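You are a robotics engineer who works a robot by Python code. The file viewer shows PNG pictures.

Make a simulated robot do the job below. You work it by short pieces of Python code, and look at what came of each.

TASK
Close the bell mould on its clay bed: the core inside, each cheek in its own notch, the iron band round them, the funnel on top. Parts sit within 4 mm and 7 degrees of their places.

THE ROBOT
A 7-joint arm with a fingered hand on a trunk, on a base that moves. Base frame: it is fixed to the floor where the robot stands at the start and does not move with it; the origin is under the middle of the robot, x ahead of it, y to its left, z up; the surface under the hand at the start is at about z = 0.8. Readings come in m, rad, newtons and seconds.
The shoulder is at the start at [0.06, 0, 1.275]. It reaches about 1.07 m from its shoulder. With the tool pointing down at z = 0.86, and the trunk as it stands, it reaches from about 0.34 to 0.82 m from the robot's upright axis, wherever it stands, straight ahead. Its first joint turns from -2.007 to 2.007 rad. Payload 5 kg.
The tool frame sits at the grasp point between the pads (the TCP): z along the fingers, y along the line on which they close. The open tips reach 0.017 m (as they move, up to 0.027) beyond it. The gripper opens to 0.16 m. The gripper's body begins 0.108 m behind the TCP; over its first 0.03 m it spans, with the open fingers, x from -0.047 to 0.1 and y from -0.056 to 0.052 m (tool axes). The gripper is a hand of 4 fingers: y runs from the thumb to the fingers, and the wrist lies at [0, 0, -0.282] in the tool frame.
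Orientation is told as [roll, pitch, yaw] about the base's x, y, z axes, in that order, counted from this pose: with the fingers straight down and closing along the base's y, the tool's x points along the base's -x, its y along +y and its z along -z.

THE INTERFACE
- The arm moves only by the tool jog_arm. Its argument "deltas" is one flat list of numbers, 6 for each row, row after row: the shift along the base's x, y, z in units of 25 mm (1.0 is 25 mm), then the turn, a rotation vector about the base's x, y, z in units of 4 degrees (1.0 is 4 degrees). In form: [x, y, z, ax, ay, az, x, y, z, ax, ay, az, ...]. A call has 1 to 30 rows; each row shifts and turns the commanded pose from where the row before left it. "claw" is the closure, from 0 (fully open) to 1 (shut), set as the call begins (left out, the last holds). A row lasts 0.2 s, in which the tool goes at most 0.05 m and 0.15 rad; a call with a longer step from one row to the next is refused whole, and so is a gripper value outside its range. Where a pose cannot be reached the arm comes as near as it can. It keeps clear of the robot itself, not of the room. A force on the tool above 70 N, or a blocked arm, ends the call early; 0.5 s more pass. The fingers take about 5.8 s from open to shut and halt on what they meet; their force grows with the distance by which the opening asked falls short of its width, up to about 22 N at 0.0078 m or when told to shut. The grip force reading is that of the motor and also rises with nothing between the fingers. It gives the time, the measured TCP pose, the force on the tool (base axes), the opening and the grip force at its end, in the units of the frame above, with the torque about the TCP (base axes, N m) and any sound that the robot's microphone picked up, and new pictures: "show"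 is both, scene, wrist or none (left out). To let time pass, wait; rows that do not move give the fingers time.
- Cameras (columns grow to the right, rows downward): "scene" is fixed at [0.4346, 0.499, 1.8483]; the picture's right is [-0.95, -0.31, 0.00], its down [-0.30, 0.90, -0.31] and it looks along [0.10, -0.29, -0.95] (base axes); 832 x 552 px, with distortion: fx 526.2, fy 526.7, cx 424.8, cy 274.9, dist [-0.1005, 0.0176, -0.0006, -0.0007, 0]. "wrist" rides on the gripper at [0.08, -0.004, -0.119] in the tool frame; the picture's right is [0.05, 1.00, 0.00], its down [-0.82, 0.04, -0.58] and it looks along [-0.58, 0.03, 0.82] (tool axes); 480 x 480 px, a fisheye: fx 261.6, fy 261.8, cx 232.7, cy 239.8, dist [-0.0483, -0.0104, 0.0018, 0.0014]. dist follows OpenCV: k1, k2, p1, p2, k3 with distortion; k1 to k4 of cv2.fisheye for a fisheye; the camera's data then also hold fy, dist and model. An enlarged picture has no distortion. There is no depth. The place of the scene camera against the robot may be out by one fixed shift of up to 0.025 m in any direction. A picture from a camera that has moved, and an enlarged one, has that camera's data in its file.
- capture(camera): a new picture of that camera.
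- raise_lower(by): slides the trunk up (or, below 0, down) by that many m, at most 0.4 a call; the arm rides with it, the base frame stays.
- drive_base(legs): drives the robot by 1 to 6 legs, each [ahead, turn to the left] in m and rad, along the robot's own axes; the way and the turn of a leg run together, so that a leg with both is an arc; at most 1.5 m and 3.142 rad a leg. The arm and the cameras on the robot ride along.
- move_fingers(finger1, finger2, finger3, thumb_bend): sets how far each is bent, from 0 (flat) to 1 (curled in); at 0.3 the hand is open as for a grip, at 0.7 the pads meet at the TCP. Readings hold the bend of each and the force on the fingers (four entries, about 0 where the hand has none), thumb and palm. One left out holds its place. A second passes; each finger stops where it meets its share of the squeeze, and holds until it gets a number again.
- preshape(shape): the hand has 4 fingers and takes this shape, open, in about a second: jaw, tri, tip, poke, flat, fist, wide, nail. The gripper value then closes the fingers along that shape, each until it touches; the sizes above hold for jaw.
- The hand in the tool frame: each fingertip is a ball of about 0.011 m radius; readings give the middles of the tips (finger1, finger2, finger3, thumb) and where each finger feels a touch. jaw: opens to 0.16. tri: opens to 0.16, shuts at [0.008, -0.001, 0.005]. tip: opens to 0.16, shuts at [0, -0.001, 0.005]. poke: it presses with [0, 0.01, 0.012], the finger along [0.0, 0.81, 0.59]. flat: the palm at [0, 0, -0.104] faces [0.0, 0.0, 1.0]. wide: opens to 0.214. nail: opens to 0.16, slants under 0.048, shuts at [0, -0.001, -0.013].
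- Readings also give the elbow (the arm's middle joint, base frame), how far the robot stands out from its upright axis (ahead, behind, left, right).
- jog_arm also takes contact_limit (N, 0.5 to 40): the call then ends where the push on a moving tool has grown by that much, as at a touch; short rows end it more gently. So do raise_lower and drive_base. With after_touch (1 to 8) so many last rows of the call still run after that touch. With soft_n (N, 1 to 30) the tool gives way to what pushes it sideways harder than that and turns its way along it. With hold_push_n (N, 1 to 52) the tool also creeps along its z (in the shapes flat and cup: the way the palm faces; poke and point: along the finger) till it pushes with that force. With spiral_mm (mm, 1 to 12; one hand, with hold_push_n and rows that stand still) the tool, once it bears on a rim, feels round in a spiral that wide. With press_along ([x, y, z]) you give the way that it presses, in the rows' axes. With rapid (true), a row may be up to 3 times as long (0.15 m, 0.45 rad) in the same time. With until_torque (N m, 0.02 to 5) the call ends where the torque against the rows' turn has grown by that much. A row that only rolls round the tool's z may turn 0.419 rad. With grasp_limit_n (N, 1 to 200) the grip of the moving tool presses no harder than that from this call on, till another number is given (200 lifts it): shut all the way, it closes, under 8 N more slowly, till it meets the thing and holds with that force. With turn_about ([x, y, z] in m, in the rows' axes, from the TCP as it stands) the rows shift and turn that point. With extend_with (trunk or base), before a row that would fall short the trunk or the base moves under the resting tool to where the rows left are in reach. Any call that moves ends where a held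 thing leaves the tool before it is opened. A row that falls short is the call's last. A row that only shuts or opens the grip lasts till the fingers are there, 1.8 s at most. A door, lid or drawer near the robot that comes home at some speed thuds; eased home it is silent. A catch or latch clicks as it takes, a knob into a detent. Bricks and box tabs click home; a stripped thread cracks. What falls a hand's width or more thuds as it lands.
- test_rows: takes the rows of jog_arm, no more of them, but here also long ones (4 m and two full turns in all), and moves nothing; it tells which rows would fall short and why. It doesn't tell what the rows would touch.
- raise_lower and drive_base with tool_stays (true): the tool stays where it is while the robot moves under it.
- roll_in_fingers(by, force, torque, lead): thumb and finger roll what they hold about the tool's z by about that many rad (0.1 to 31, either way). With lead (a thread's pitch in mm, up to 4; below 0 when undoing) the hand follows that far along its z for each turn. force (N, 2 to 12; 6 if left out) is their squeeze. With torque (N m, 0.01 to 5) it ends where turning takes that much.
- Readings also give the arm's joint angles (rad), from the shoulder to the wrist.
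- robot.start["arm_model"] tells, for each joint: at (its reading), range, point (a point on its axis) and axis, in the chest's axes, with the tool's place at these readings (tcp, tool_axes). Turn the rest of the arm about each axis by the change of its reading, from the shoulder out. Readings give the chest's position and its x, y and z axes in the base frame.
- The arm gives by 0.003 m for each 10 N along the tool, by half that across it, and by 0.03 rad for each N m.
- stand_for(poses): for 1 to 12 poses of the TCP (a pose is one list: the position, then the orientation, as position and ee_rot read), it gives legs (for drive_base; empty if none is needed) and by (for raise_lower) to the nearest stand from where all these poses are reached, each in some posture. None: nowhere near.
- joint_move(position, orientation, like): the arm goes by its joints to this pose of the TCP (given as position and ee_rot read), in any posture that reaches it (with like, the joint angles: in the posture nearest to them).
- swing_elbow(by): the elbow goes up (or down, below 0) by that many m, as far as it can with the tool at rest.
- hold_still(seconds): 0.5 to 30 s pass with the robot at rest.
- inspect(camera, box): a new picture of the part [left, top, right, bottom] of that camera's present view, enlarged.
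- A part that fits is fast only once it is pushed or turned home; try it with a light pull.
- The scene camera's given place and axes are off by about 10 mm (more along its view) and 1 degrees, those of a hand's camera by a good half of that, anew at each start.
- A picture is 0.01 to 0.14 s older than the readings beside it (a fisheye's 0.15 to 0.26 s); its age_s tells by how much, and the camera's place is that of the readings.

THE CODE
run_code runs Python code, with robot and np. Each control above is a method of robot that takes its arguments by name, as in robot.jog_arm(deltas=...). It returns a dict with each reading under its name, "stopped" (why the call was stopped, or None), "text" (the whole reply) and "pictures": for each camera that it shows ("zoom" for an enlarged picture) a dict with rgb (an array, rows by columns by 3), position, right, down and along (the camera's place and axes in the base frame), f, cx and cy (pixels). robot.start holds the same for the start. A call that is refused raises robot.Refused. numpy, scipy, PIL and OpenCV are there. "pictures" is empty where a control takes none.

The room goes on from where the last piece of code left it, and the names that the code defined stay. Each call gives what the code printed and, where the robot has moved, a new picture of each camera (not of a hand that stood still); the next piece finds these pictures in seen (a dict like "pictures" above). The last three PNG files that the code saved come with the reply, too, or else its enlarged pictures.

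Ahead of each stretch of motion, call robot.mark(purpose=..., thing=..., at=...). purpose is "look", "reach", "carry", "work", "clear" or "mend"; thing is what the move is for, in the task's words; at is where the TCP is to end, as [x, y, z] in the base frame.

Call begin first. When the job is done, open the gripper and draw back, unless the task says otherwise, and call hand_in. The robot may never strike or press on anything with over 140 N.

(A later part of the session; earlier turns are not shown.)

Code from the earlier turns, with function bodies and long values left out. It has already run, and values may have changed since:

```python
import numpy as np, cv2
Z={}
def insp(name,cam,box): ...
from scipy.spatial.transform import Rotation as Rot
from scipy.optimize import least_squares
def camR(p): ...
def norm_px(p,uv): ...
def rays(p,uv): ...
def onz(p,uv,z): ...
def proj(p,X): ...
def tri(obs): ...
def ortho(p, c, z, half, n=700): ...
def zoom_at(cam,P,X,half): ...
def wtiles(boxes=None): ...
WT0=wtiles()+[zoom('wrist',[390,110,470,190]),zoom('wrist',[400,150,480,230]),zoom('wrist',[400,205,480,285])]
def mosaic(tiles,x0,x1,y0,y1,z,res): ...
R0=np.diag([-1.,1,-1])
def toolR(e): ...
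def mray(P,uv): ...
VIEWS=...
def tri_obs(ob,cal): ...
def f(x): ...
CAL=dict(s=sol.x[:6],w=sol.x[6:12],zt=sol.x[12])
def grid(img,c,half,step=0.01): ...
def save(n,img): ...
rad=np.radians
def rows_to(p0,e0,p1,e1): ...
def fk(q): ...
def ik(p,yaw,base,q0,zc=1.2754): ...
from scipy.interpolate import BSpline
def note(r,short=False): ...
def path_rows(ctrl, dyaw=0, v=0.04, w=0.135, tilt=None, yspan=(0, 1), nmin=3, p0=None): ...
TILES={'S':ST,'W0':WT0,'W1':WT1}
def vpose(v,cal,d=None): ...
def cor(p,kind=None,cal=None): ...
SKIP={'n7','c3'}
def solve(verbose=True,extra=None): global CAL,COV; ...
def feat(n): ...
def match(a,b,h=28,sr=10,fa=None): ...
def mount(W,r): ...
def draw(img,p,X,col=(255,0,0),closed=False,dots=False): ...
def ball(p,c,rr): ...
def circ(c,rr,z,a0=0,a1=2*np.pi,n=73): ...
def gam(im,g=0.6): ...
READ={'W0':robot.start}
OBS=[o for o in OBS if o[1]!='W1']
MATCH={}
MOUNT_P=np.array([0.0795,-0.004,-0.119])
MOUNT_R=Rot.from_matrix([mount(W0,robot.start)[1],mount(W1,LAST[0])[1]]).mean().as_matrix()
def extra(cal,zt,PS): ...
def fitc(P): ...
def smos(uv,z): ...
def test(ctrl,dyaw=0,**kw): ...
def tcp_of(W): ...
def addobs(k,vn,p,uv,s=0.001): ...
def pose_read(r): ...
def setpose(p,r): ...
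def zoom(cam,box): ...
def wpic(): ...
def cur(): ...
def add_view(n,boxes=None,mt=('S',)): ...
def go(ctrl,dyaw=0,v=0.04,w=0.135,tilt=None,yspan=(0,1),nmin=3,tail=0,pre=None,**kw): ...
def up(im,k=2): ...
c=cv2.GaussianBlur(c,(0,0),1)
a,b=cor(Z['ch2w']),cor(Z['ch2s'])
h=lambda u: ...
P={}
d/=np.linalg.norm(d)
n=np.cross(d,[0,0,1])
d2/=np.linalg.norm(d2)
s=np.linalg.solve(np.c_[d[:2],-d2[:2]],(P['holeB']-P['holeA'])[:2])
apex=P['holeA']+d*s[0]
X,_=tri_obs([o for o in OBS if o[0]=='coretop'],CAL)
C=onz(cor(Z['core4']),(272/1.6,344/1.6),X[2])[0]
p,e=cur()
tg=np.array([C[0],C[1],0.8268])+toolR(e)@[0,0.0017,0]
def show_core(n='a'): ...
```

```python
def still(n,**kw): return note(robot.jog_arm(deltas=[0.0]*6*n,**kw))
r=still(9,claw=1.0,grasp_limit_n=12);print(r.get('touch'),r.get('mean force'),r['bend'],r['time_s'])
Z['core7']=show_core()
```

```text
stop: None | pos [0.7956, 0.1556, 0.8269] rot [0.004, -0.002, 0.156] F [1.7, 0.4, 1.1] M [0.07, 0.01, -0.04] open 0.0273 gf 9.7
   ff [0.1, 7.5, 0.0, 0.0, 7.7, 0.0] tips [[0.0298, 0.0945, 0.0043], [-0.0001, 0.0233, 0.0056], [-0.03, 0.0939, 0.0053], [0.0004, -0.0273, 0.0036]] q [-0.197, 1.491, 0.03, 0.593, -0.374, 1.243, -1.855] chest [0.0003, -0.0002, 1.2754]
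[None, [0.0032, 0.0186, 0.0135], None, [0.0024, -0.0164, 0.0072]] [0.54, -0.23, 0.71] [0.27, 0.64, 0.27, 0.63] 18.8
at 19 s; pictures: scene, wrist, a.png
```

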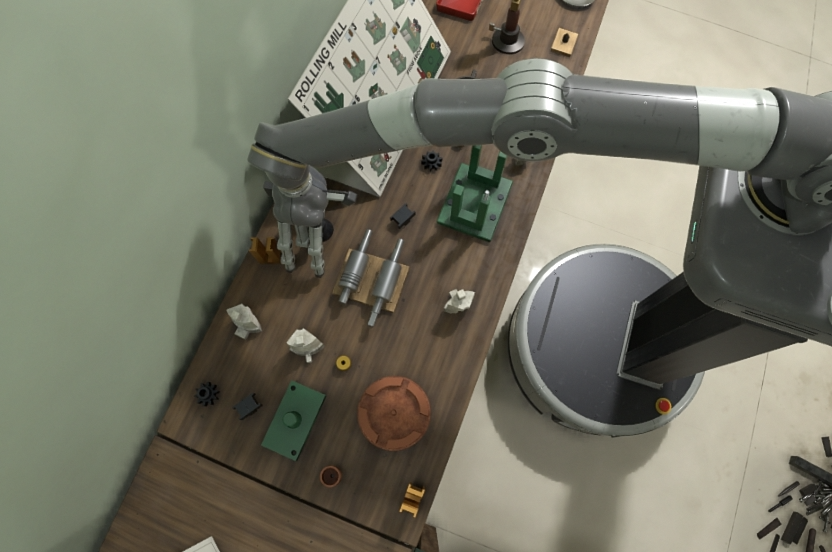

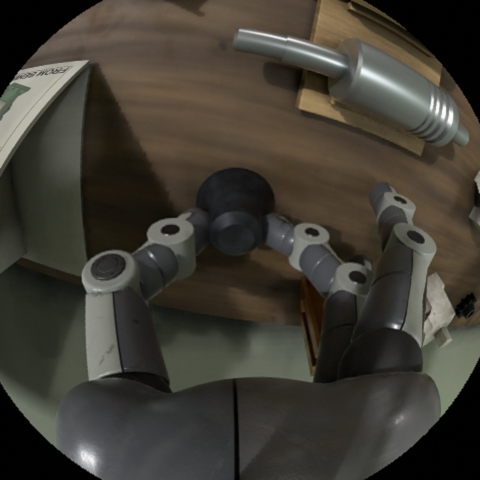

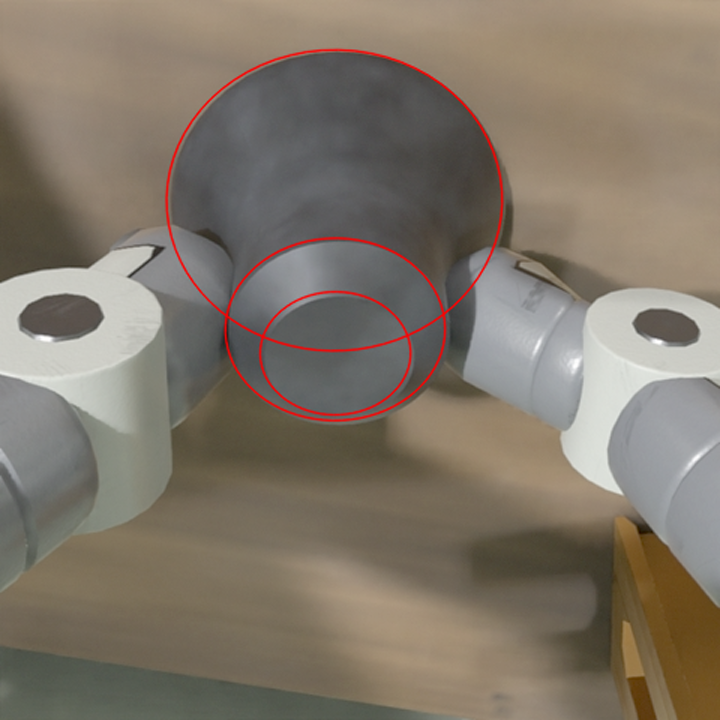

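```python
peg,_=tri_obs([o for o in OBS if o[0]=='peg'],CAL)
robot.mark(purpose='carry',thing='the core',at=[peg[0],peg[1],0.838])
def zrows(dz,**kw): return note(robot.jog_arm(deltas=[float(x) for d in dz for x in (0,0,d/0.025,0,0,0)],**kw))
r=zrows([0.002,0.003,0.004,0.004,0]);print(r.get('touch'),r['bend'])
Z['core8']=show_core()
```

```text
stop: None | pos [0.7966, 0.1559, 0.8391] rot [0.002, -0.002, 0.156] F [-0.3, 0.2, -3.1] M [0.05, -0.02, -0.01] open 0.0253 gf 11.8
   ff [0.0, 9.4, 0.0, 0.1, 9.2, 0.0] tips [[0.0298, 0.0945, 0.0043], [0.0, 0.0215, 0.006], [-0.03, 0.0939, 0.0053], [0.0007, -0.025, 0.004]] q [-0.199, 1.461, 0.03, 0.62, -0.375, 1.246, -1.855] chest [0.0005, -0.0001, 1.2754]
[None, [0.0007, 0.0148, 0.0069], None, [0.0017, -0.0147, 0.0057]] [0.27, 0.65, 0.27, 0.63]
at 20 s; pictures: scene, wrist, a.png
```

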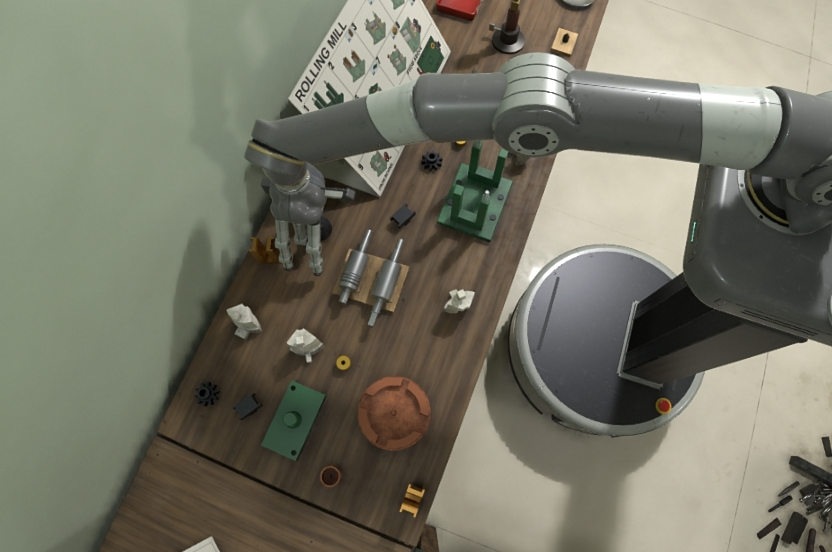

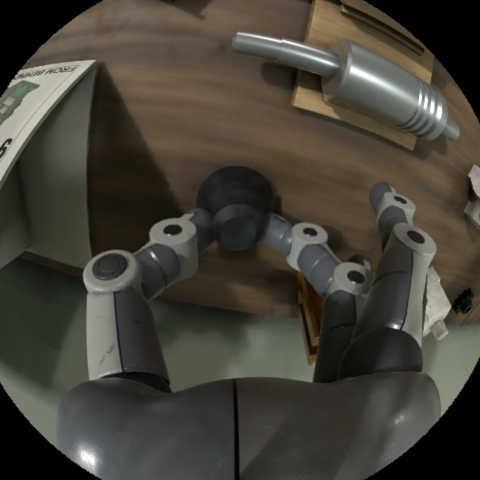

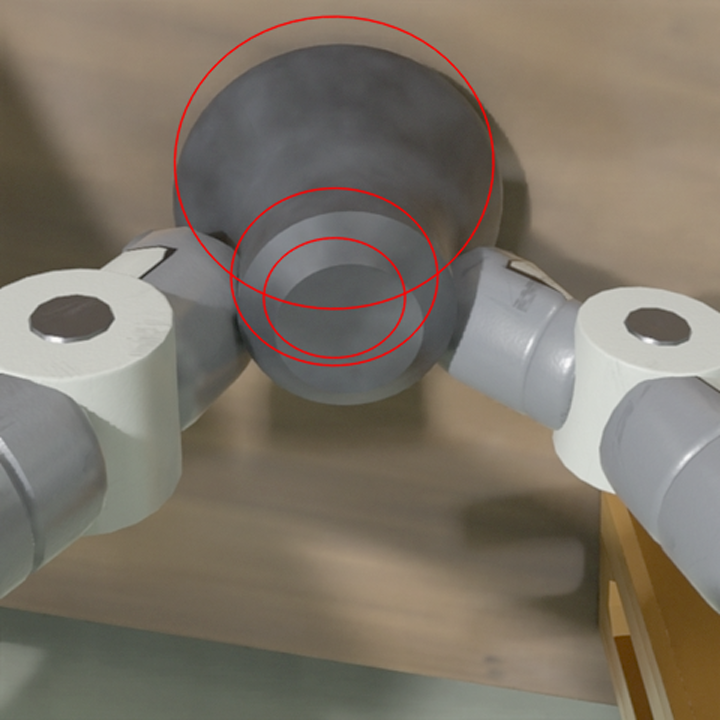

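```python
from scipy.ndimage import map_coordinates
def edge_fit(pics,model,x0,prior=None,srs=(10,6,3,3),thr=0.012,verbose=True,log=True):
    # model(x,pic)-> (N,3) points and (N,3) tangents (same N for any x); pics are corrected pictures
    x=np.array(x0,float)
    G=[cv2.GaussianBlur(np.log(p['rgb'].astype(np.float32)+12),(0,0),0.9) for p in pics]
    for sr in srs:
        T=[]
        for p,g in zip(pics,G):
            out=model(x,p,True);P,D,vis=out
            uv=proj(p,P);t=proj(p,P+D*1e-4)-uv;t/=np.linalg.norm(t,axis=1,keepdims=True)+1e-12;n=np.c_[-t[:,1],t[:,0]]
            s=np.arange(-sr-1,sr+1.01,0.5)
            prof=0
            for off in(-2,0,2):
                Q=uv[:,None]+n[:,None]*s[None,:,None]+t[:,None]*off
                prof=prof+np.stack([map_coordinates(g[...,c],[Q[...,1],Q[...,0]],order=1,mode='nearest') for c in range(3)],-1)/3
            gr=np.linalg.norm(prof[:,2:]-prof[:,:-2],axis=2)/1.73;ss=s[1:-1]
            k=(gr*np.exp(-0.5*(ss/(sr*0.8))**2)).argmax(1);k=np.clip(k,1,len(ss)-2);i=np.arange(len(k))
            for _ in range(2): k=np.clip(k+(gr[i,np.minimum(k+1,len(ss)-1)]>gr[i,k])*1-(gr[i,k-1]>gr[i,k])*1,1,len(ss)-2)
            a,b,c=gr[i,k-1],gr[i,k],gr[i,k+1];d=ss[k]+0.5*np.clip(0.5*(a-c)/(a-2*b+c-1e-9),-1,1)
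            H,W=g.shape[:2]
            ok=vis&(b>thr)&(b>=a)&(b>=c)&(uv[:,0]>3)&(uv[:,0]<W-4)&(uv[:,1]>3)&(uv[:,1]<H-4)
            if 'mask' in p: ok&=p['mask'][np.clip(uv[:,1].astype(int),0,H-1),np.clip(uv[:,0].astype(int),0,W-1)]
            T.append((ok,(uv+n*d[:,None])[ok],n[ok]))
        def f(x):
            r=[((proj(p,model(x,p,False)[0][ok])-q)*n).sum(1) for p,(ok,q,n) in zip(pics,T) if ok.any()]
            if prior is not None: r.append((x-x0)/np.array(prior)*0.5)
            return np.concatenate(r)
        npr=0 if prior is None else len(x)
        def loss(z):
            rho=np.stack([np.log1p(z),1/(1+z),-1/(1+z)**2])
            if npr: rho[0,-npr:]=z[-npr:];rho[1,-npr:]=1;rho[2,-npr:]=0
            return rho
        sol=least_squares(f,x,loss=loss,f_scale=max(0.6,sr/5),x_scale='jac',max_nfev=25);x=sol.x
    if verbose: print('edges',[int(t[0].sum()) for t in T],'med px',np.median(np.abs(sol.fun)).round(2),'inl',(np.abs(sol.fun)<1).mean().round(2))
    return x
def cseg(r,z,a0=0,a1=360,n=72):
    t=np.radians(np.linspace(a0,a1,n,endpoint=(a1-a0)<360));return np.c_[r*np.cos(t),r*np.sin(t),np.full(n,z)],np.c_[-np.sin(t),np.cos(t),np.zeros(n)]
def lseg(a,b,n=12,m=0.1):
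    a=np.array(a,float);b=np.array(b,float);return a+(b-a)*np.linspace(m,1-m,n)[:,None],np.tile((b-a)/np.linalg.norm(b-a),(n,1))
def poseR(x): return Rot.from_rotvec([x[3],x[4],0]).as_matrix()@Rot.from_euler('z',x[5]).as_matrix()
def place(x,segs):
    R=poseR(x);return np.vstack([s[0] for s in segs])@R.T+x[:3],np.vstack([s[1] for s in segs])@R.T
CD=np.array([0.0273,0.0005,0.015,0.0353,0.01,0.0403])
def core_model(x,p,wv):
    d=x[6:] if len(x)>6 else CD
    P,D=place(x,[cseg(d[0],d[1]),cseg(d[2],d[3]),cseg(d[4],d[5])])
    vis=np.ones(len(P),bool)
    if wv:
        c=p['position']-x[:3];c[2]=0;c/=np.linalg.norm(c);vis[:72]=((P[:72]-x[:3])@c)>0.0
    return P,D,vis
def overlay(p,model,x,im=None,col=(255,0,0),g=0.7):
    im=gam(p['rgb'],g) if im is None else im
    P,D,vis=model(np.array(x),p,True)
    for a in proj(p,P[vis]):
        if np.abs(a).max()<5000: cv2.circle(im,tuple(np.round(a*16).astype(int)),12,col,-1,cv2.LINE_AA,4)
    return im
zt=CAL['zt']
x=edge_fit([cor(Z['core']),cor(Z['core1']),cor(Z['core2'])],core_model,np.r_[X[0],X[1],zt,0,0,0,CD],prior=[.01,.01,1e-6,1e-6,1e-6,1e-6]+[.003]*6);print(x);CD=x[6:]
def intool(p,x):
    return p['Rt'].T@(x[:3]-p['tcp'])
r=note(robot.hold_still(seconds=1.0));print(r.get('mean force'),r.get('touch'))
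Z['core9']=zoom('wrist',[160,160,320,320])
for k,dz,tl in(('core6',0,0),('core7',0,0),('core8',0.010,-0.03),('core9',0.010,-0.03)):
    q=cor(Z[k]);x=edge_fit([q],core_model,[C[0],C[1]+dz*.1,zt+dz,0,tl,0],prior=[.01,.01,.01,.2,.2,1e-6]);print(k,x,intool(q,x))
save('a',up(overlay(q,core_model,x),1.5))
```

```text
edges [174, 177, 173] med px 0.32 inl 0.95
[ 0.7974  0.1551  0.7905  0.      0.     -0.      0.0274 -0.0003  0.0152  0.0357  0.01    0.0408]
stop: None | pos [0.7966, 0.1559, 0.8388] rot [0.002, -0.002, 0.156] F [-0.3, 0.2, -3.3] M [0.01, -0.03, -0.02] open 0.0253 gf 12.1
   ff [0.1, 9.3, 0.0, 0.1, 9.2, 0.0] tips [[0.0298, 0.0945, 0.0043], [0.0, 0.0215, 0.006], [-0.03, 0.0939, 0.0053], [0.0007, -0.025, 0.004]] q [-0.199, 1.461, 0.03, 0.618, -0.377, 1.246, -1.855] chest [0.0006, -0.0001, 1.2754]
[0.0, -0.11, -3.06] [None, [0.001, 0.0141, 0.0063], None, [0.0011, -0.0152, 0.0048]]
edges [176] med px 0.1 inl 0.95
core6 [ 0.7959  0.1538  0.7897  0.0012 -0.0005 -0.    ] [-0.0003 -0.0018  0.0367]
edges [174] med px 0.1 inl 0.95
core7 [ 0.796   0.1543  0.7901  0.0009 -0.0001  0.    ] [-0.0001 -0.0015  0.0368]
edges [176] med px 0.12 inl 0.93
core8 [ 0.7973  0.1547  0.7995 -0.0155 -0.0799  0.    ] [-0.0004 -0.0013  0.0396]
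edges [179] med px 0.12 inl 0.93
core9 [ 0.7973  0.1547  0.7992 -0.0154 -0.0805  0.    ] [-0.0005 -0.0013  0.0396]
at 21 s; pictures: scene, wrist, a.png
```

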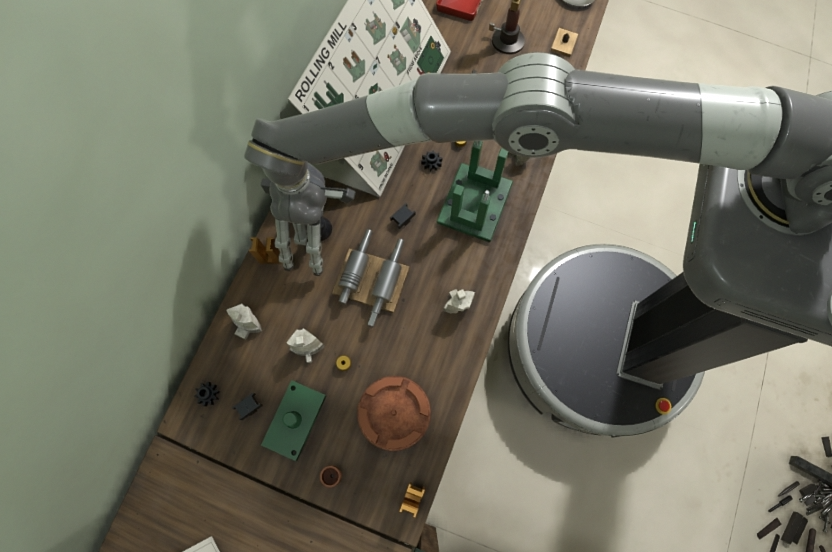

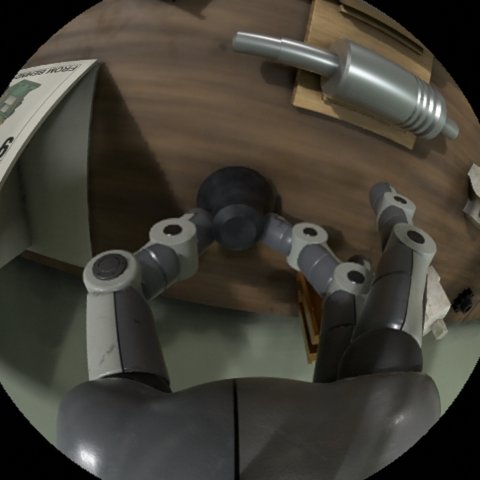

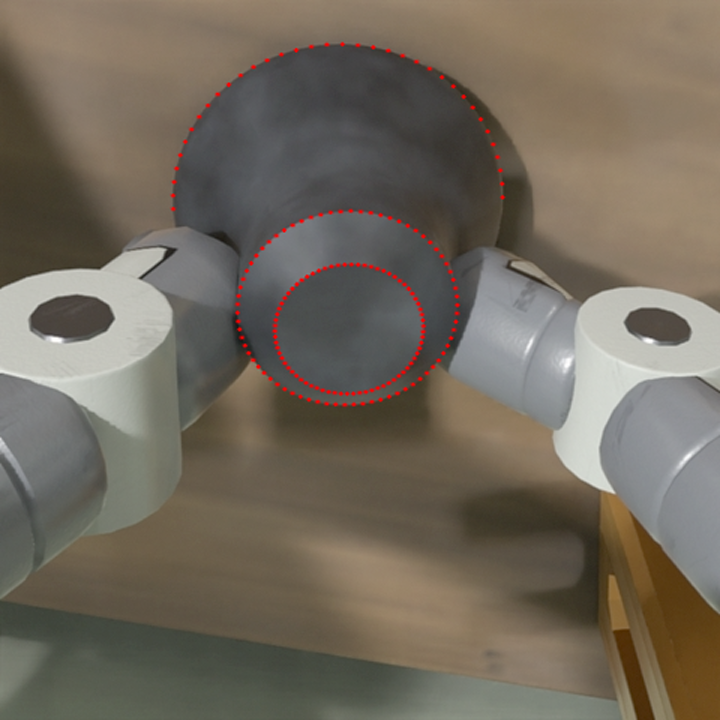

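```python
def path_rows(ctrl,dyaw=0,v=0.04,w=0.135,rp=None,yspan=(0,1),nmin=3,p0=None,ease=(2.5,3.5)):
    if p0 is None: p0=cur()[0]
    e0=cur()[1]
    C_=np.vstack([p0]+list(ctrl));k=min(2,len(C_)-1)
    kn=np.r_[np.zeros(k),np.linspace(0,1,len(C_)-k+1),np.ones(k)]
    u=np.linspace(0,1,1000);P=BSpline(kn,C_,k)(u)
    s=np.r_[0,np.cumsum(np.linalg.norm(np.diff(P,axis=0),axis=1))];sn=s/max(s[-1],1e-9) if s[-1]>1e-6 else u
    F=np.clip((sn-yspan[0])/(yspan[1]-yspan[0]),0,1)
    de=np.r_[(0,0) if rp is None else np.array(rp)-e0[:2],dyaw]
    cost=np.r_[0,np.cumsum(np.maximum(np.diff(s)/v,np.diff(F)*np.linalg.norm(de)/w)+1e-9)]
    n=nmin
    while True:
        prof=np.minimum(1,np.minimum(np.arange(1,n+1)/ease[0],np.arange(n,0,-1)/ease[1]))
        if prof.sum()>=cost[-1]: break
        n+=1
    c=np.r_[0,np.cumsum(prof)]/prof.sum()*cost[-1]
    Pk=np.stack([np.interp(c,cost,P[:,i]) for i in range(3)],1);Rk=Rot.from_euler('xyz',e0+np.outer(np.interp(c,cost,F),de))
    rows=np.zeros((n,6));rows[:,:3]=np.diff(Pk,axis=0)/0.025;rows[:,3:]=np.degrees((Rk[1:]*Rk[:-1].inv()).as_rotvec())/4
    return rows,Pk
def go(ctrl,dyaw=0,v=0.04,w=0.135,rp=None,yspan=(0,1),nmin=3,tail=0,pre=None,ease=(2.5,3.5),dry=False,**kw):
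    p0=cur()[0];head=np.zeros((0,6))
    if pre is not None:
        head=np.zeros((len(pre),6));head[:,2]=np.array(pre)/0.025;p0=p0+[0,0,sum(pre)]
    rows,Pk=path_rows(ctrl,dyaw,v,w,rp,yspan,nmin,p0=p0,ease=ease)
    rows=np.vstack([head,rows,np.zeros((tail,6))])
    if dry:
        print(len(rows),np.c_[Pk[1:],np.cumsum(rows[len(head):len(head)+len(Pk)-1,5])*4+np.degrees(cur()[1][2])].round(3))
        if len(rows)<=30: print(robot.test_rows(deltas=[float(x) for x in rows.ravel()])['text'])
        return
    assert len(rows)<=30,len(rows)
    return note(robot.jog_arm(deltas=[float(x) for x in rows.ravel()],**kw))
def held(q,x): return q['Rt'].T@(x[:3]-q['tcp']),q['Rt'].T@poseR(x)
def tool_for(H,pos,yaw):
    Rt=Rot.from_euler('z',yaw).as_matrix()@H[1].T
    return np.array(pos)-Rt@H[0],Rot.from_matrix(Rt@R0).as_euler('xyz')
H=held(q,x);tp,te=tool_for(H,[peg[0],peg[1],0.838],rad(-99));print(tp,te)
p,e=cur()
r=go([(p[0],p[1],0.925),(0.68,0.31,0.93),(tp[0],tp[1],0.925),tp],te[2]-e[2],rp=te[:2],v=0.024,yspan=(0.2,0.9),ease=(4.5,4),tail=3)
W4=add_view('W4',mt=())
Z['bed4']=zoom('wrist',[120,80,360,320]);save('a',up(gam(Z['bed4']['rgb'],.8),1.5))
Z['core10']=zoom('wrist',[160,160,320,320])
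```

```text
[0.5227 0.4506 0.8775] [ 0.0298  0.0751 -1.5709]
stop: None | pos [0.5217, 0.45, 0.8775] rot [0.026, 0.07, -1.567] F [-0.9, 1.1, -3.4] M [-0.05, 0.0, -0.03] open 0.0248 gf 11.4
   ff [0.1, 9.3, 0.0, 0.0, 9.2, 0.0] tips [[0.0298, 0.0945, 0.0043], [0.0, 0.0215, 0.006], [-0.03, 0.0939, 0.0053], [0.0007, -0.025, 0.004]] q [-0.941, 1.042, -0.271, 1.456, 0.26, 0.74, 0.255] chest [-0.0, 0.0001, 1.2763]
at 27 s; pictures: scene, wrist, a.png
```

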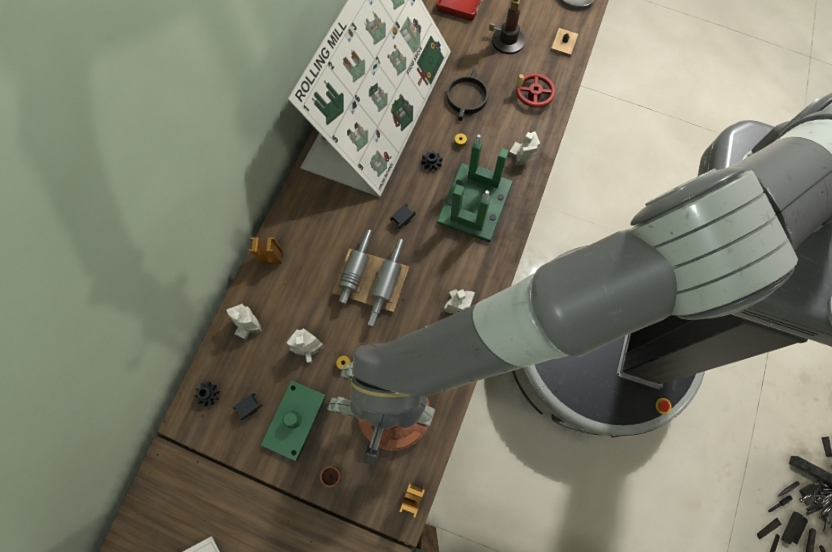

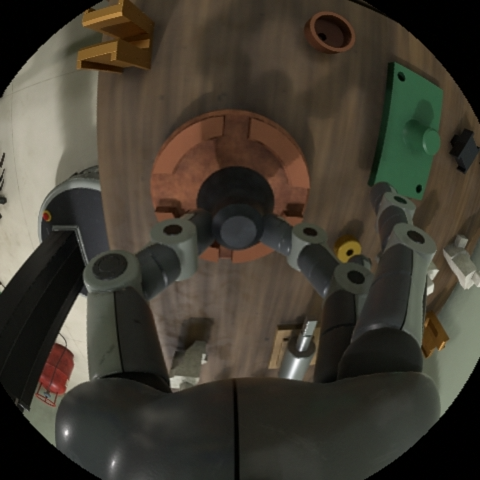

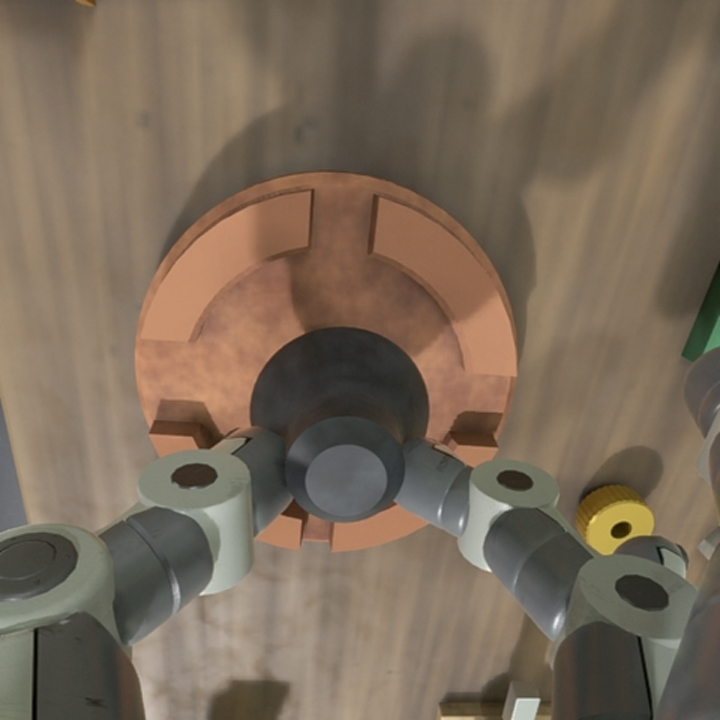

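```python
print(match('S','W4',sr=16));solve(extra=extra)
BD=np.array([0.0685,0.012,0.0655,0.0495,0.022,0.0135,0.0098,0.0172,0.0062,0.0037,0.0245])
def bed_segs(d):
    Rd,h0,ro,ri,h1=d[:5];hw=d[5:9];S=[cseg(Rd,h0,n=90)]
    for k in range(4):
        for rr in(ro,ri):
            S.append(cseg(rr,h1,90*k+np.degrees(np.arcsin(hw[k]/rr))+2,90*(k+1)-np.degrees(np.arcsin(hw[(k+1)%4]/rr))-2,20))
        Rk=Rot.from_euler('z',90*k,degrees=True).as_matrix()
        for sg in(-1,1):
            S.append(lseg(Rk@[np.sqrt(ri**2-hw[k]**2),sg*hw[k],h1],Rk@[np.sqrt(ro**2-hw[k]**2),sg*hw[k],h1],10))
    S.append(cseg(d[9],d[10],n=12));return S
def bed_model(x,p,wv):
    P,D=place(x,bed_segs(x[6:] if len(x)>6 else BD));return P,D,np.ones(len(P),bool)
def claymask(p,k=7):
    Mf=cv2.GaussianBlur(p['rgb'].astype(np.float32),(0,0),1)+1
    q=dict(p);q['mask']=cv2.dilate((Mf[...,0]/Mf[...,1]>1.5).astype(np.uint8),np.ones((k,k),np.uint8))>0;return q
peg,_=tri_obs([o for o in OBS if o[0]=='peg'],CAL);zt=CAL['zt'];print(peg)
fix=1e-6
xs=edge_fit([cor(Z['bed'])],bed_model,np.r_[peg[:2],zt,0,0,rad(-1),BD],prior=[.01,.01,fix,fix,fix,.05]+[.003,fix,.003,.003,fix]+[.002]*5+[fix],srs=(6,3,2,2));print(xs)
qb=claymask(cor(Z['bed4']))
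w0=[cor(p) for p in WT0[-3:-1]]
xs=edge_fit([cor(Z['bed']),qb]+w0,bed_model,xs,prior=[.01,.01,fix,fix,fix,.05]+[.003]*11,srs=(4,3,2,2));print(xs)
save('a',up(overlay(qb,bed_model,xs),2));save('b',overlay(cor(Z['bed']),bed_model,xs));save('c',up(overlay(w0[1],bed_model,xs),2))
```

```text
42
S W1 347 med |e| [0.398  0.3208] mm [0.105  0.3173]
W0 W1 111 med |e| [0.3731 0.3081] mm [0.0896 0.2612]
S W0 368 med |e| [0.2849 0.3103] mm [0.1108 0.3333]
S W2 52 med |e| [0.3868 0.3073] mm [0.124  0.5016]
W1 W2 70 med |e| [0.3867 0.2974] mm [0.1055 0.2406]
S W3 169 med |e| [0.3441 0.2234] mm [0.085  0.3043]
W1 W3 204 med |e| [0.2391 0.1878] mm [0.0684 0.1219]
S W4 42 med |e| [0.4549 0.2289] mm [0.102  0.3563]
cost 550.1646320968773 {'s': array([-0.0072,  0.0069,  0.0416,  0.0097, -0.0045, -0.0117]), 'w': array([-0.0003, -0.0019, -0.011 ,  0.0005, -0.0154,  0.0083]), 'zt': np.float64(0.7956900057118571)} 
sd [0.0009 0.0011 0.0033 0.0005 0.0008 0.0017 0.0007 0.0014 0.0025 0.0008 0.0013 0.0016 0.0028]
W0 [ 0.1939  0.1755  1.3053 -1.167   0.9343  0.0133]
W1 [-1.3175  0.0725 -1.298   0.3166  0.2601 -0.7369]
W2 [ 0.0346 -0.2833  0.206   0.4367  0.1936  0.5384]
W3 [ 0.0846 -0.4301  0.1322 -0.3336 -1.2436 -0.4053]
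W4 [ 0.2554  0.1277 -1.5142  0.7418 -0.4441  0.7857]
[0.5183 0.4529 0.8207]
code29:8: RuntimeWarning: invalid value encountered in arcsin
  S.append(cseg(rr,h1,90*k+np.degrees(np.arcsin(hw[k]/rr))+2,90*(k+1)-np.degrees(np.arcsin(hw[(k+1)%4]/rr))-2,20))
code29:11: RuntimeWarning: invalid value encountered in sqrt
  S.append(lseg(Rk@[np.sqrt(ri**2-hw[k]**2),sg*hw[k],h1],Rk@[np.sqrt(ro**2-hw[k]**2),sg*hw[k],h1],10))
edges [296] med px 0.22 inl 0.88
[ 0.5191  0.4526  0.7957  0.      0.     -0.0441  0.0678  0.012   0.0667  0.0495  0.022   0.0133  0.0081  0.0168  0.0064  0.0035  0.0245]
edges [293, 169, 215, 209] med px 0.34 inl 0.78
[ 0.5189  0.4527  0.7957  0.      0.     -0.0403  0.0678  0.013   0.0677  0.0493  0.0214  0.0136  0.0086  0.0168  0.0064  0.0035  0.0247]
at 27 s; pictures: a.png, b.png, c.png
```

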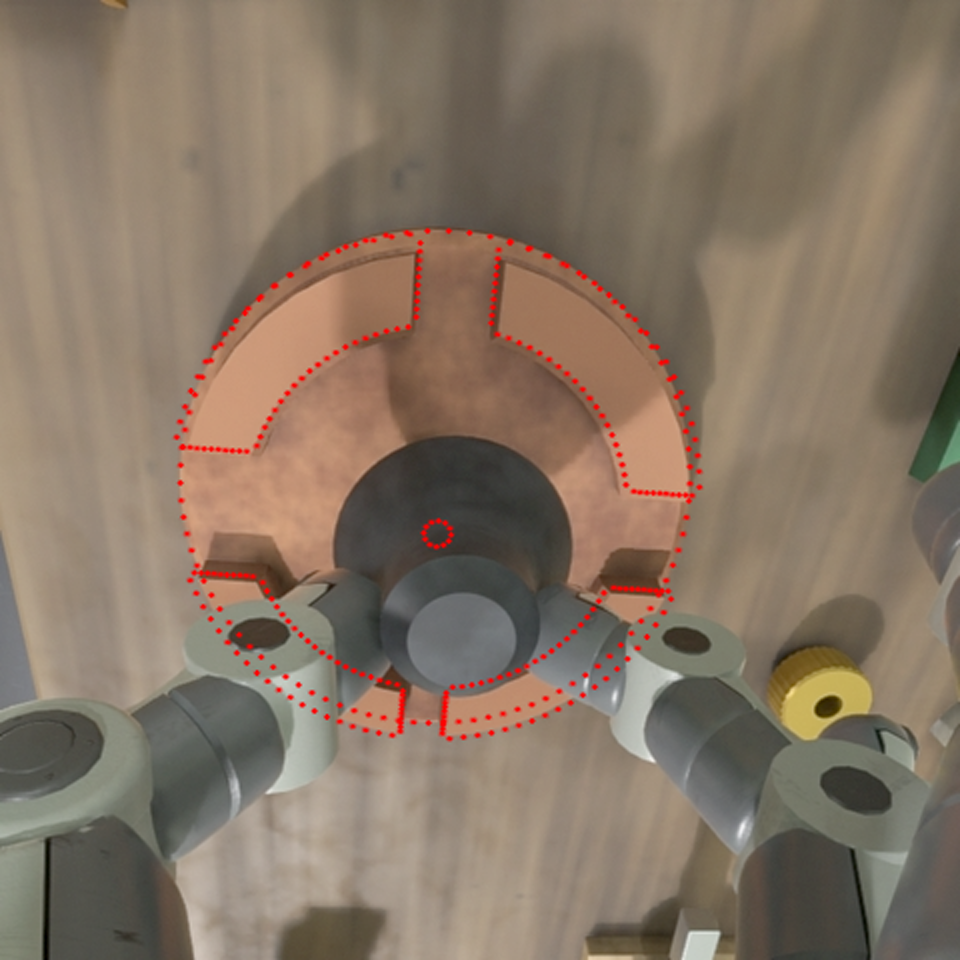

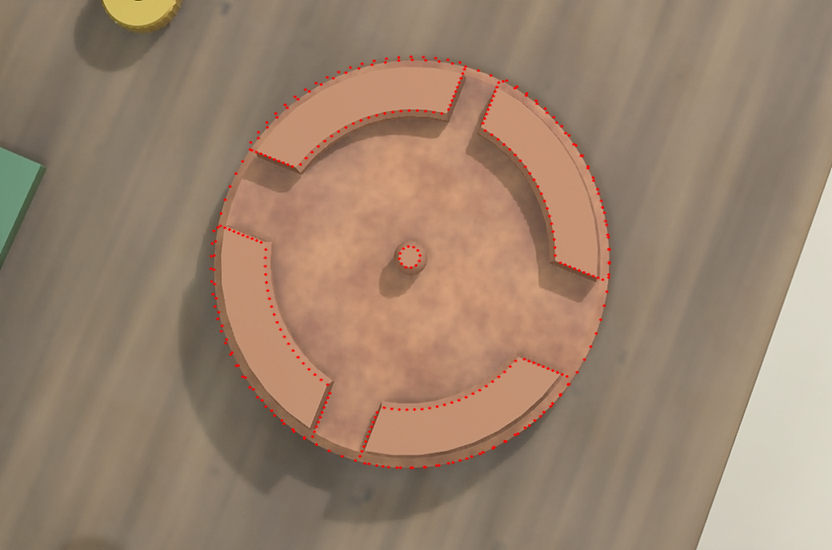

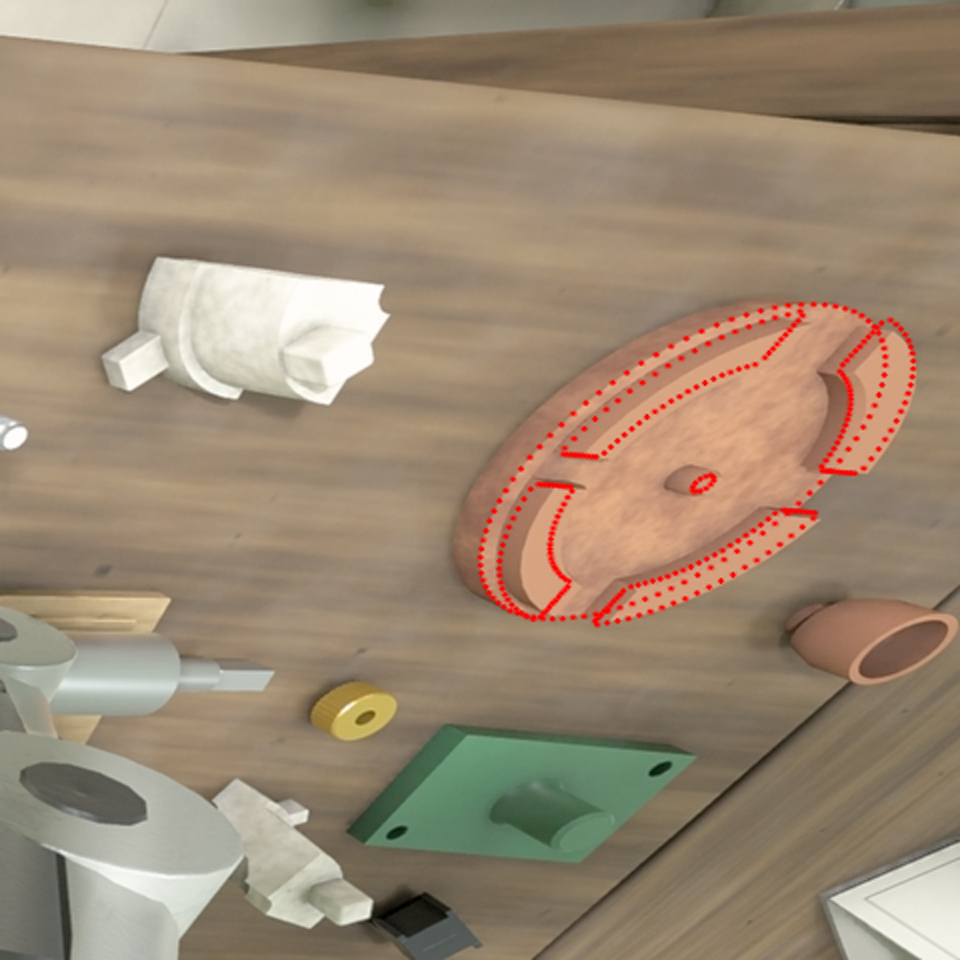

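```python
xs[8]=0.0645;xs[12]=0.0099;xs[7]=0.012;xs[10]=0.022
xs=edge_fit([cor(Z['bed']),qb]+w0,bed_model,xs,prior=[.01,.01,fix,fix,fix,.05]+[.0005]*11,srs=(2,2,1.5));print(xs)
BD=xs[6:].copy();BED=xs[:6].copy()
Z['bed4b']=zoom('wrist',[145,100,315,270]);qb=claymask(cor(Z['bed4b']))
xb=edge_fit([qb],bed_model,BED,prior=[.01,.01,.01,fix,fix,.05],srs=(4,3,2));print('bed here',xb)
X,_=tri_obs([o for o in OBS if o[0]=='coretop'],CAL)
x=edge_fit([cor(Z['core']),cor(Z['core1']),cor(Z['core2'])],core_model,np.r_[X[0],X[1],zt,0,0,0,CD],prior=[.01,.01,1e-6,1e-6,1e-6,1e-6]+[.003]*6);print(x);CD=x[6:]
q=cor(Z['core10'])
x0=np.r_[q['tcp']+q['Rt']@(H[0]+MOUNT_R@(CAL['w'][:3]-[-0.0012,-0.0014,-0.0045])),0,0,0]
xc=edge_fit([q],core_model,x0,prior=[.01,.01,.01,.2,.2,1e-6]);print('core',xc,intool(q,xc))
save('a',np.hstack([up(overlay(qb,bed_model,xb),1.7),up(overlay(q,core_model,xc),1.7)]))
old=dict(CAL);old['w']=np.array([-0.0012,-0.0014,-0.0045,0.0002,-0.0157,0.0087])
def mountpic(p,cal):
    o,R=vpose(dict(kind='w',pos=MOUNT_P,R=MOUNT_R),cal,np.zeros(6));q=dict(p);q.update(position=o,right=R[:,0],down=R[:,1],along=R[:,2]);return q
ims=[]
for p,tp_ in ((WT0[4],robot.start['fingertips']),(WT0[7],robot.start['fingertips']),(TILES['W4'][14],READ['W4']['fingertips']),(TILES['W2'][14],READ['W2']['fingertips']),(Z['core2'],READ['W2']['fingertips']),(Z['core4'],READ['W3']['fingertips'])):
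    im=gam(p['rgb'])
    for cal,col in((old,(255,0,0)),(CAL,(0,255,0))):
        m=mountpic(p,cal)
        for t_ in np.array(tp_): draw(im,m,ball(m,t_,0.01),col)
    ims.append(im)
save('b',np.vstack([np.hstack(ims[:3]),np.hstack(ims[3:])]))
```

```text
edges [325, 169, 174, 172] med px 0.34 inl 0.9
[ 0.5191  0.4526  0.7957  0.      0.     -0.044   0.0678  0.0131  0.064   0.0494  0.0216  0.0133  0.0099  0.0168  0.0064  0.0035  0.0245]
edges [209] med px 0.18 inl 0.95
bed here [ 0.519   0.4527  0.7994  0.      0.     -0.0438]
edges [173, 177, 173] med px 0.34 inl 0.94
[ 0.7929  0.1555  0.7957  0.      0.     -0.      0.0273 -0.0003  0.0152  0.0356  0.0099  0.0407]
edges [179] med px 0.11 inl 0.99
core [ 0.522   0.4567  0.8446 -0.0191  0.0057 -0.    ] [ 0.0044 -0.0005  0.0333]
at 27 s; pictures: a.png, b.png
```

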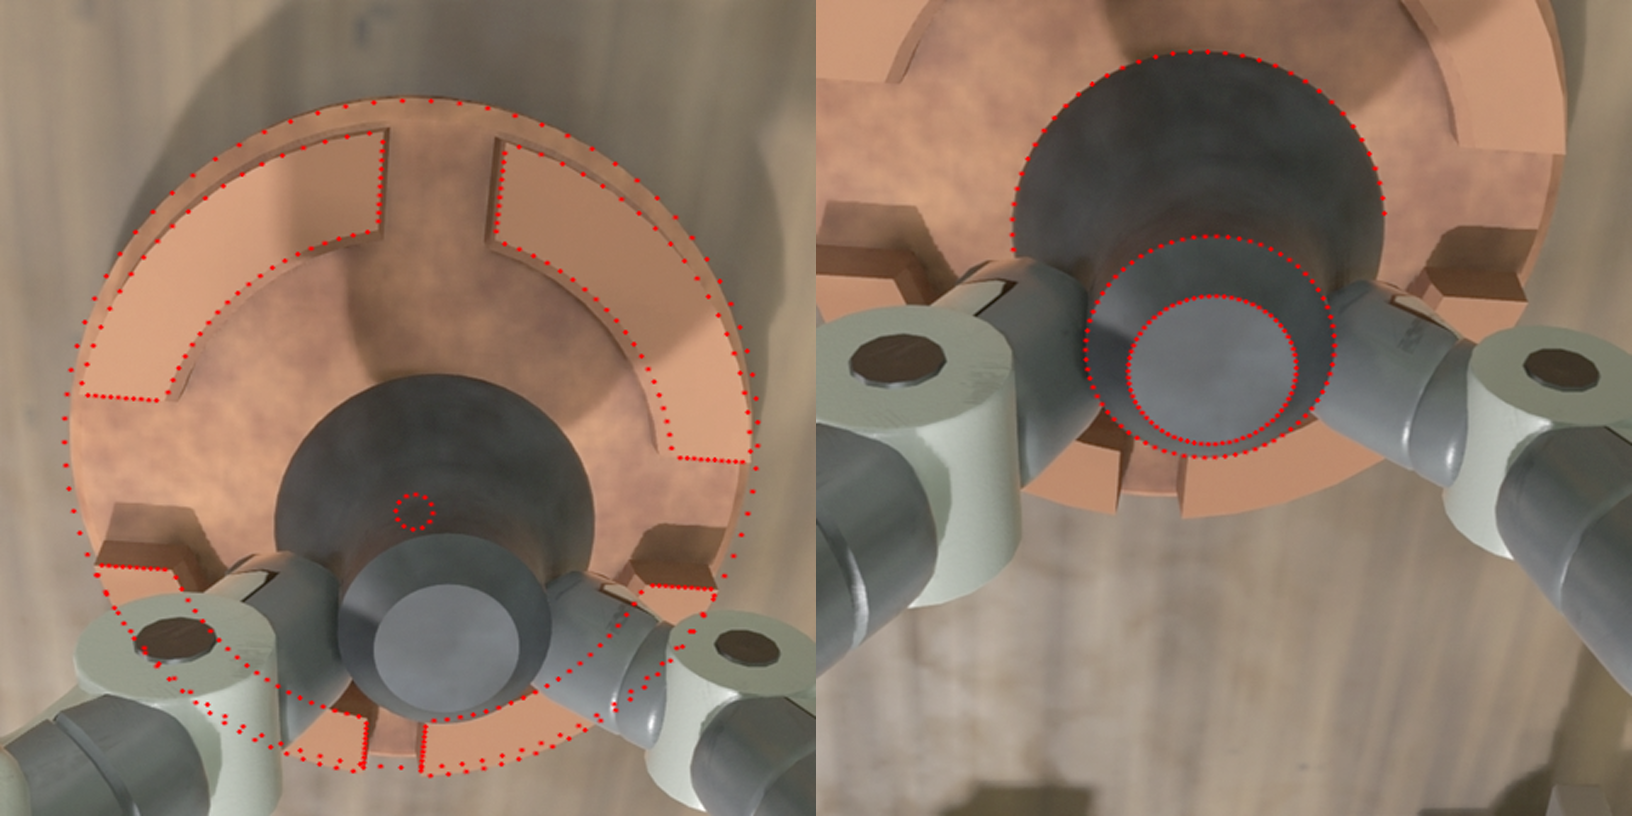

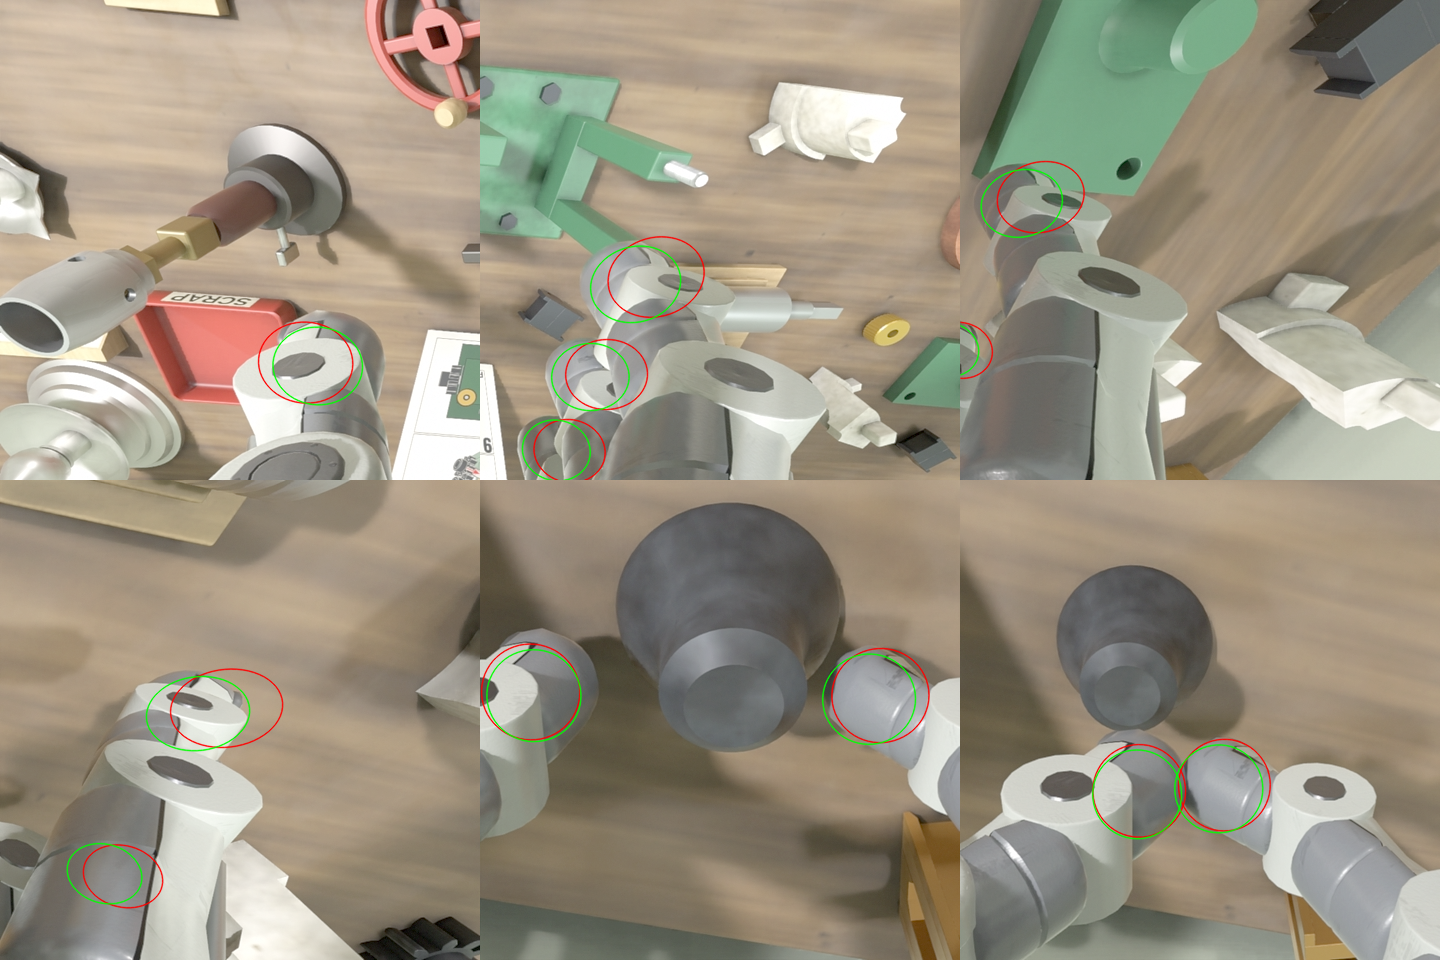

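```python
def cray(p,uv): return rays(p,uv)[0]@camR(p)
f0=np.array(robot.start['fingertips'])
TIPOBS=[(f0[0],cray(WT0[7],(148,279))),(f0[1],cray(WT0[7],(107,375))),(f0[2],cray(WT0[7],(73,451))),
(np.array(READ['W4']['fingertips'][0]),cray(TILES['W4'][14],(56,199))),(np.array(READ['W2']['fingertips'][0]),cray(TILES['W2'][14],(192,229))),
(np.array(READ['W2']['fingertips'][1]),cray(Z['core2'],(390,212))),(np.array(READ['W3']['fingertips'][1]),cray(Z['core4'],(264,303))),
(np.array(READ['W2']['fingertips'][3]),cray(Z['core2'],(61,207))),(f0[3],cray(WT0[4],(330,360)))]
def extra(cal,zt,PS):
    o,R=vpose(dict(kind='w',pos=MOUNT_P,R=MOUNT_R),cal,np.zeros(6))
    return np.concatenate([np.cross(X-o,R@d)/0.0015 for X,d in TIPOBS])
def solve(verbose=True,extra=extra):
    global CAL,COV
    wn=[n for n in VIEWS if n!='S']
    names=sorted({o[0] for o in OBS}-SKIP);G={k:[o for o in OBS if o[0]==k] for k in names}
    rob=lambda e:np.sign(e)*np.sqrt(2*(np.sqrt(1+e**2)-1))
    def f(x,rep=False):
        cal=dict(s=x[:6],w=x[6:12]);zt=x[12];r=[]
        PS={'S':vpose(VIEWS['S'],cal,np.zeros(6))}
        for i,n in enumerate(wn):
            d=x[13+6*i:19+6*i];PS[n]=vpose(VIEWS[n],cal,d);r+=[d[:3]/0.001,d[3:]/0.002]
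        for k in names:
            if len(G[k])<2: continue
            O=np.array([PS[o[1]][0] for o in G[k]]);D=np.array([PS[o[1]][1]@o[2] for o in G[k]]);s=np.array([o[3] for o in G[k]])
            Mx=(np.eye(3)-D[:,:,None]*D[:,None,:])/((s*(O[:,2]-0.8))**2)[:,None,None]
            X=np.linalg.solve(Mx.sum(0),np.einsum('nij,nj->i',Mx,O))
            U=X-O;U/=np.linalg.norm(U,axis=1,keepdims=True)
            r.append(rob(((U-D)/s[:,None]).ravel()))
            if k.startswith('knot'): r.append([(X[2]-zt)/0.002])
        for (a,b),(da,db,Wt) in MATCH.items():
            if len(da)==0: continue
            Xs=[]
            for n,d in((a,da),(b,db)):
                o,R=PS[n];dw=d@R.T;Xs.append((o+dw*((zt-o[2])/dw[:,2])[:,None])[:,:2])
            e=np.einsum('nij,nj->ni',Wt,Xs[0]-Xs[1]);r.append(rob(e.ravel()))
            if rep: print(a,b,len(da),'mm',np.median(np.abs(Xs[0]-Xs[1]),0)*1000)
        r+=[x[:3]/0.025,x[3:6]/0.018,x[6:9]/[0.005,0.005,0.012],x[9:12]/0.01,[(zt-0.8)/0.01]]
        if extra: r.append(extra(cal,zt,PS))
        return np.concatenate(r)
    x0=np.r_[CAL['s'],CAL['w'],CAL['zt'],np.concatenate([VIEWS[n]['d'] for n in wn])]
    sol=least_squares(f,x0,x_scale=0.001,max_nfev=20,diff_step=None,jac='3-point');x=sol.x
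    CAL=dict(s=x[:6],w=x[6:12],zt=x[12])
    for i,n in enumerate(wn): VIEWS[n]['d']=x[13+6*i:19+6*i]
    COV=np.linalg.inv(sol.jac.T@sol.jac)
    if verbose:
        f(x,True);print('cost',sol.cost,CAL,'\nsd',np.sqrt(np.diag(COV))[:13])
        for n in wn: print(n,VIEWS[n]['d']*1000)
solve(False)
print(match('S','W4',sr=12),match('W0','W4',sr=12),match('W1','W4',sr=12));solve()
_,w,Ma=feat('S');_,w2,Mb=feat('W4')
save('a',np.hstack([Ma[300:,:750],gam(Mb[300:,:750],.8)]));save('b',np.dstack([Ma[...,1],gam(Mb,.8)[...,1],gam(Mb,.8)[...,1]])[:,:1000])
```

```text
83 37 31
S W1 347 mm [0.0933 0.3282]
W0 W1 111 mm [0.092  0.2656]
S W0 368 mm [0.1107 0.3474]
S W2 52 mm [0.1195 0.5012]
W1 W2 70 mm [0.0979 0.2516]
S W3 169 mm [0.0839 0.3032]
W1 W3 204 mm [0.0655 0.1312]
S W4 83 mm [0.087  0.3625]
W0 W4 37 mm [0.0946 0.6158]
W1 W4 31 mm [0.0728 0.3536]
cost 559.4131644525343 {'s': array([-0.0066,  0.0055,  0.0393,  0.0095, -0.0047, -0.0115]), 'w': array([-0.001 , -0.0007, -0.0134,  0.0006, -0.0154,  0.0086]), 'zt': np.float64(0.7982827095879461)} 
sd [0.0011 0.0009 0.002  0.0004 0.0008 0.002  0.0006 0.0005 0.0011 0.0009 0.0015 0.0019 0.0011]
W0 [ 0.5257 -0.0635  1.5076 -1.5508  0.9673 -0.0786]
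W1 [-1.1851  0.1232 -1.135   0.1698  0.3039 -0.7398]
W2 [ 0.2898 -0.3695  0.3296  0.6492  0.4012  0.6694]
W3 [ 0.4063 -0.5719  0.1741 -0.6387 -1.3109 -0.473 ]
W4 [ 0.6277  0.7811 -1.0306  1.3207 -0.3832  1.2563]
at 27 s; pictures: a.png, b.png
```

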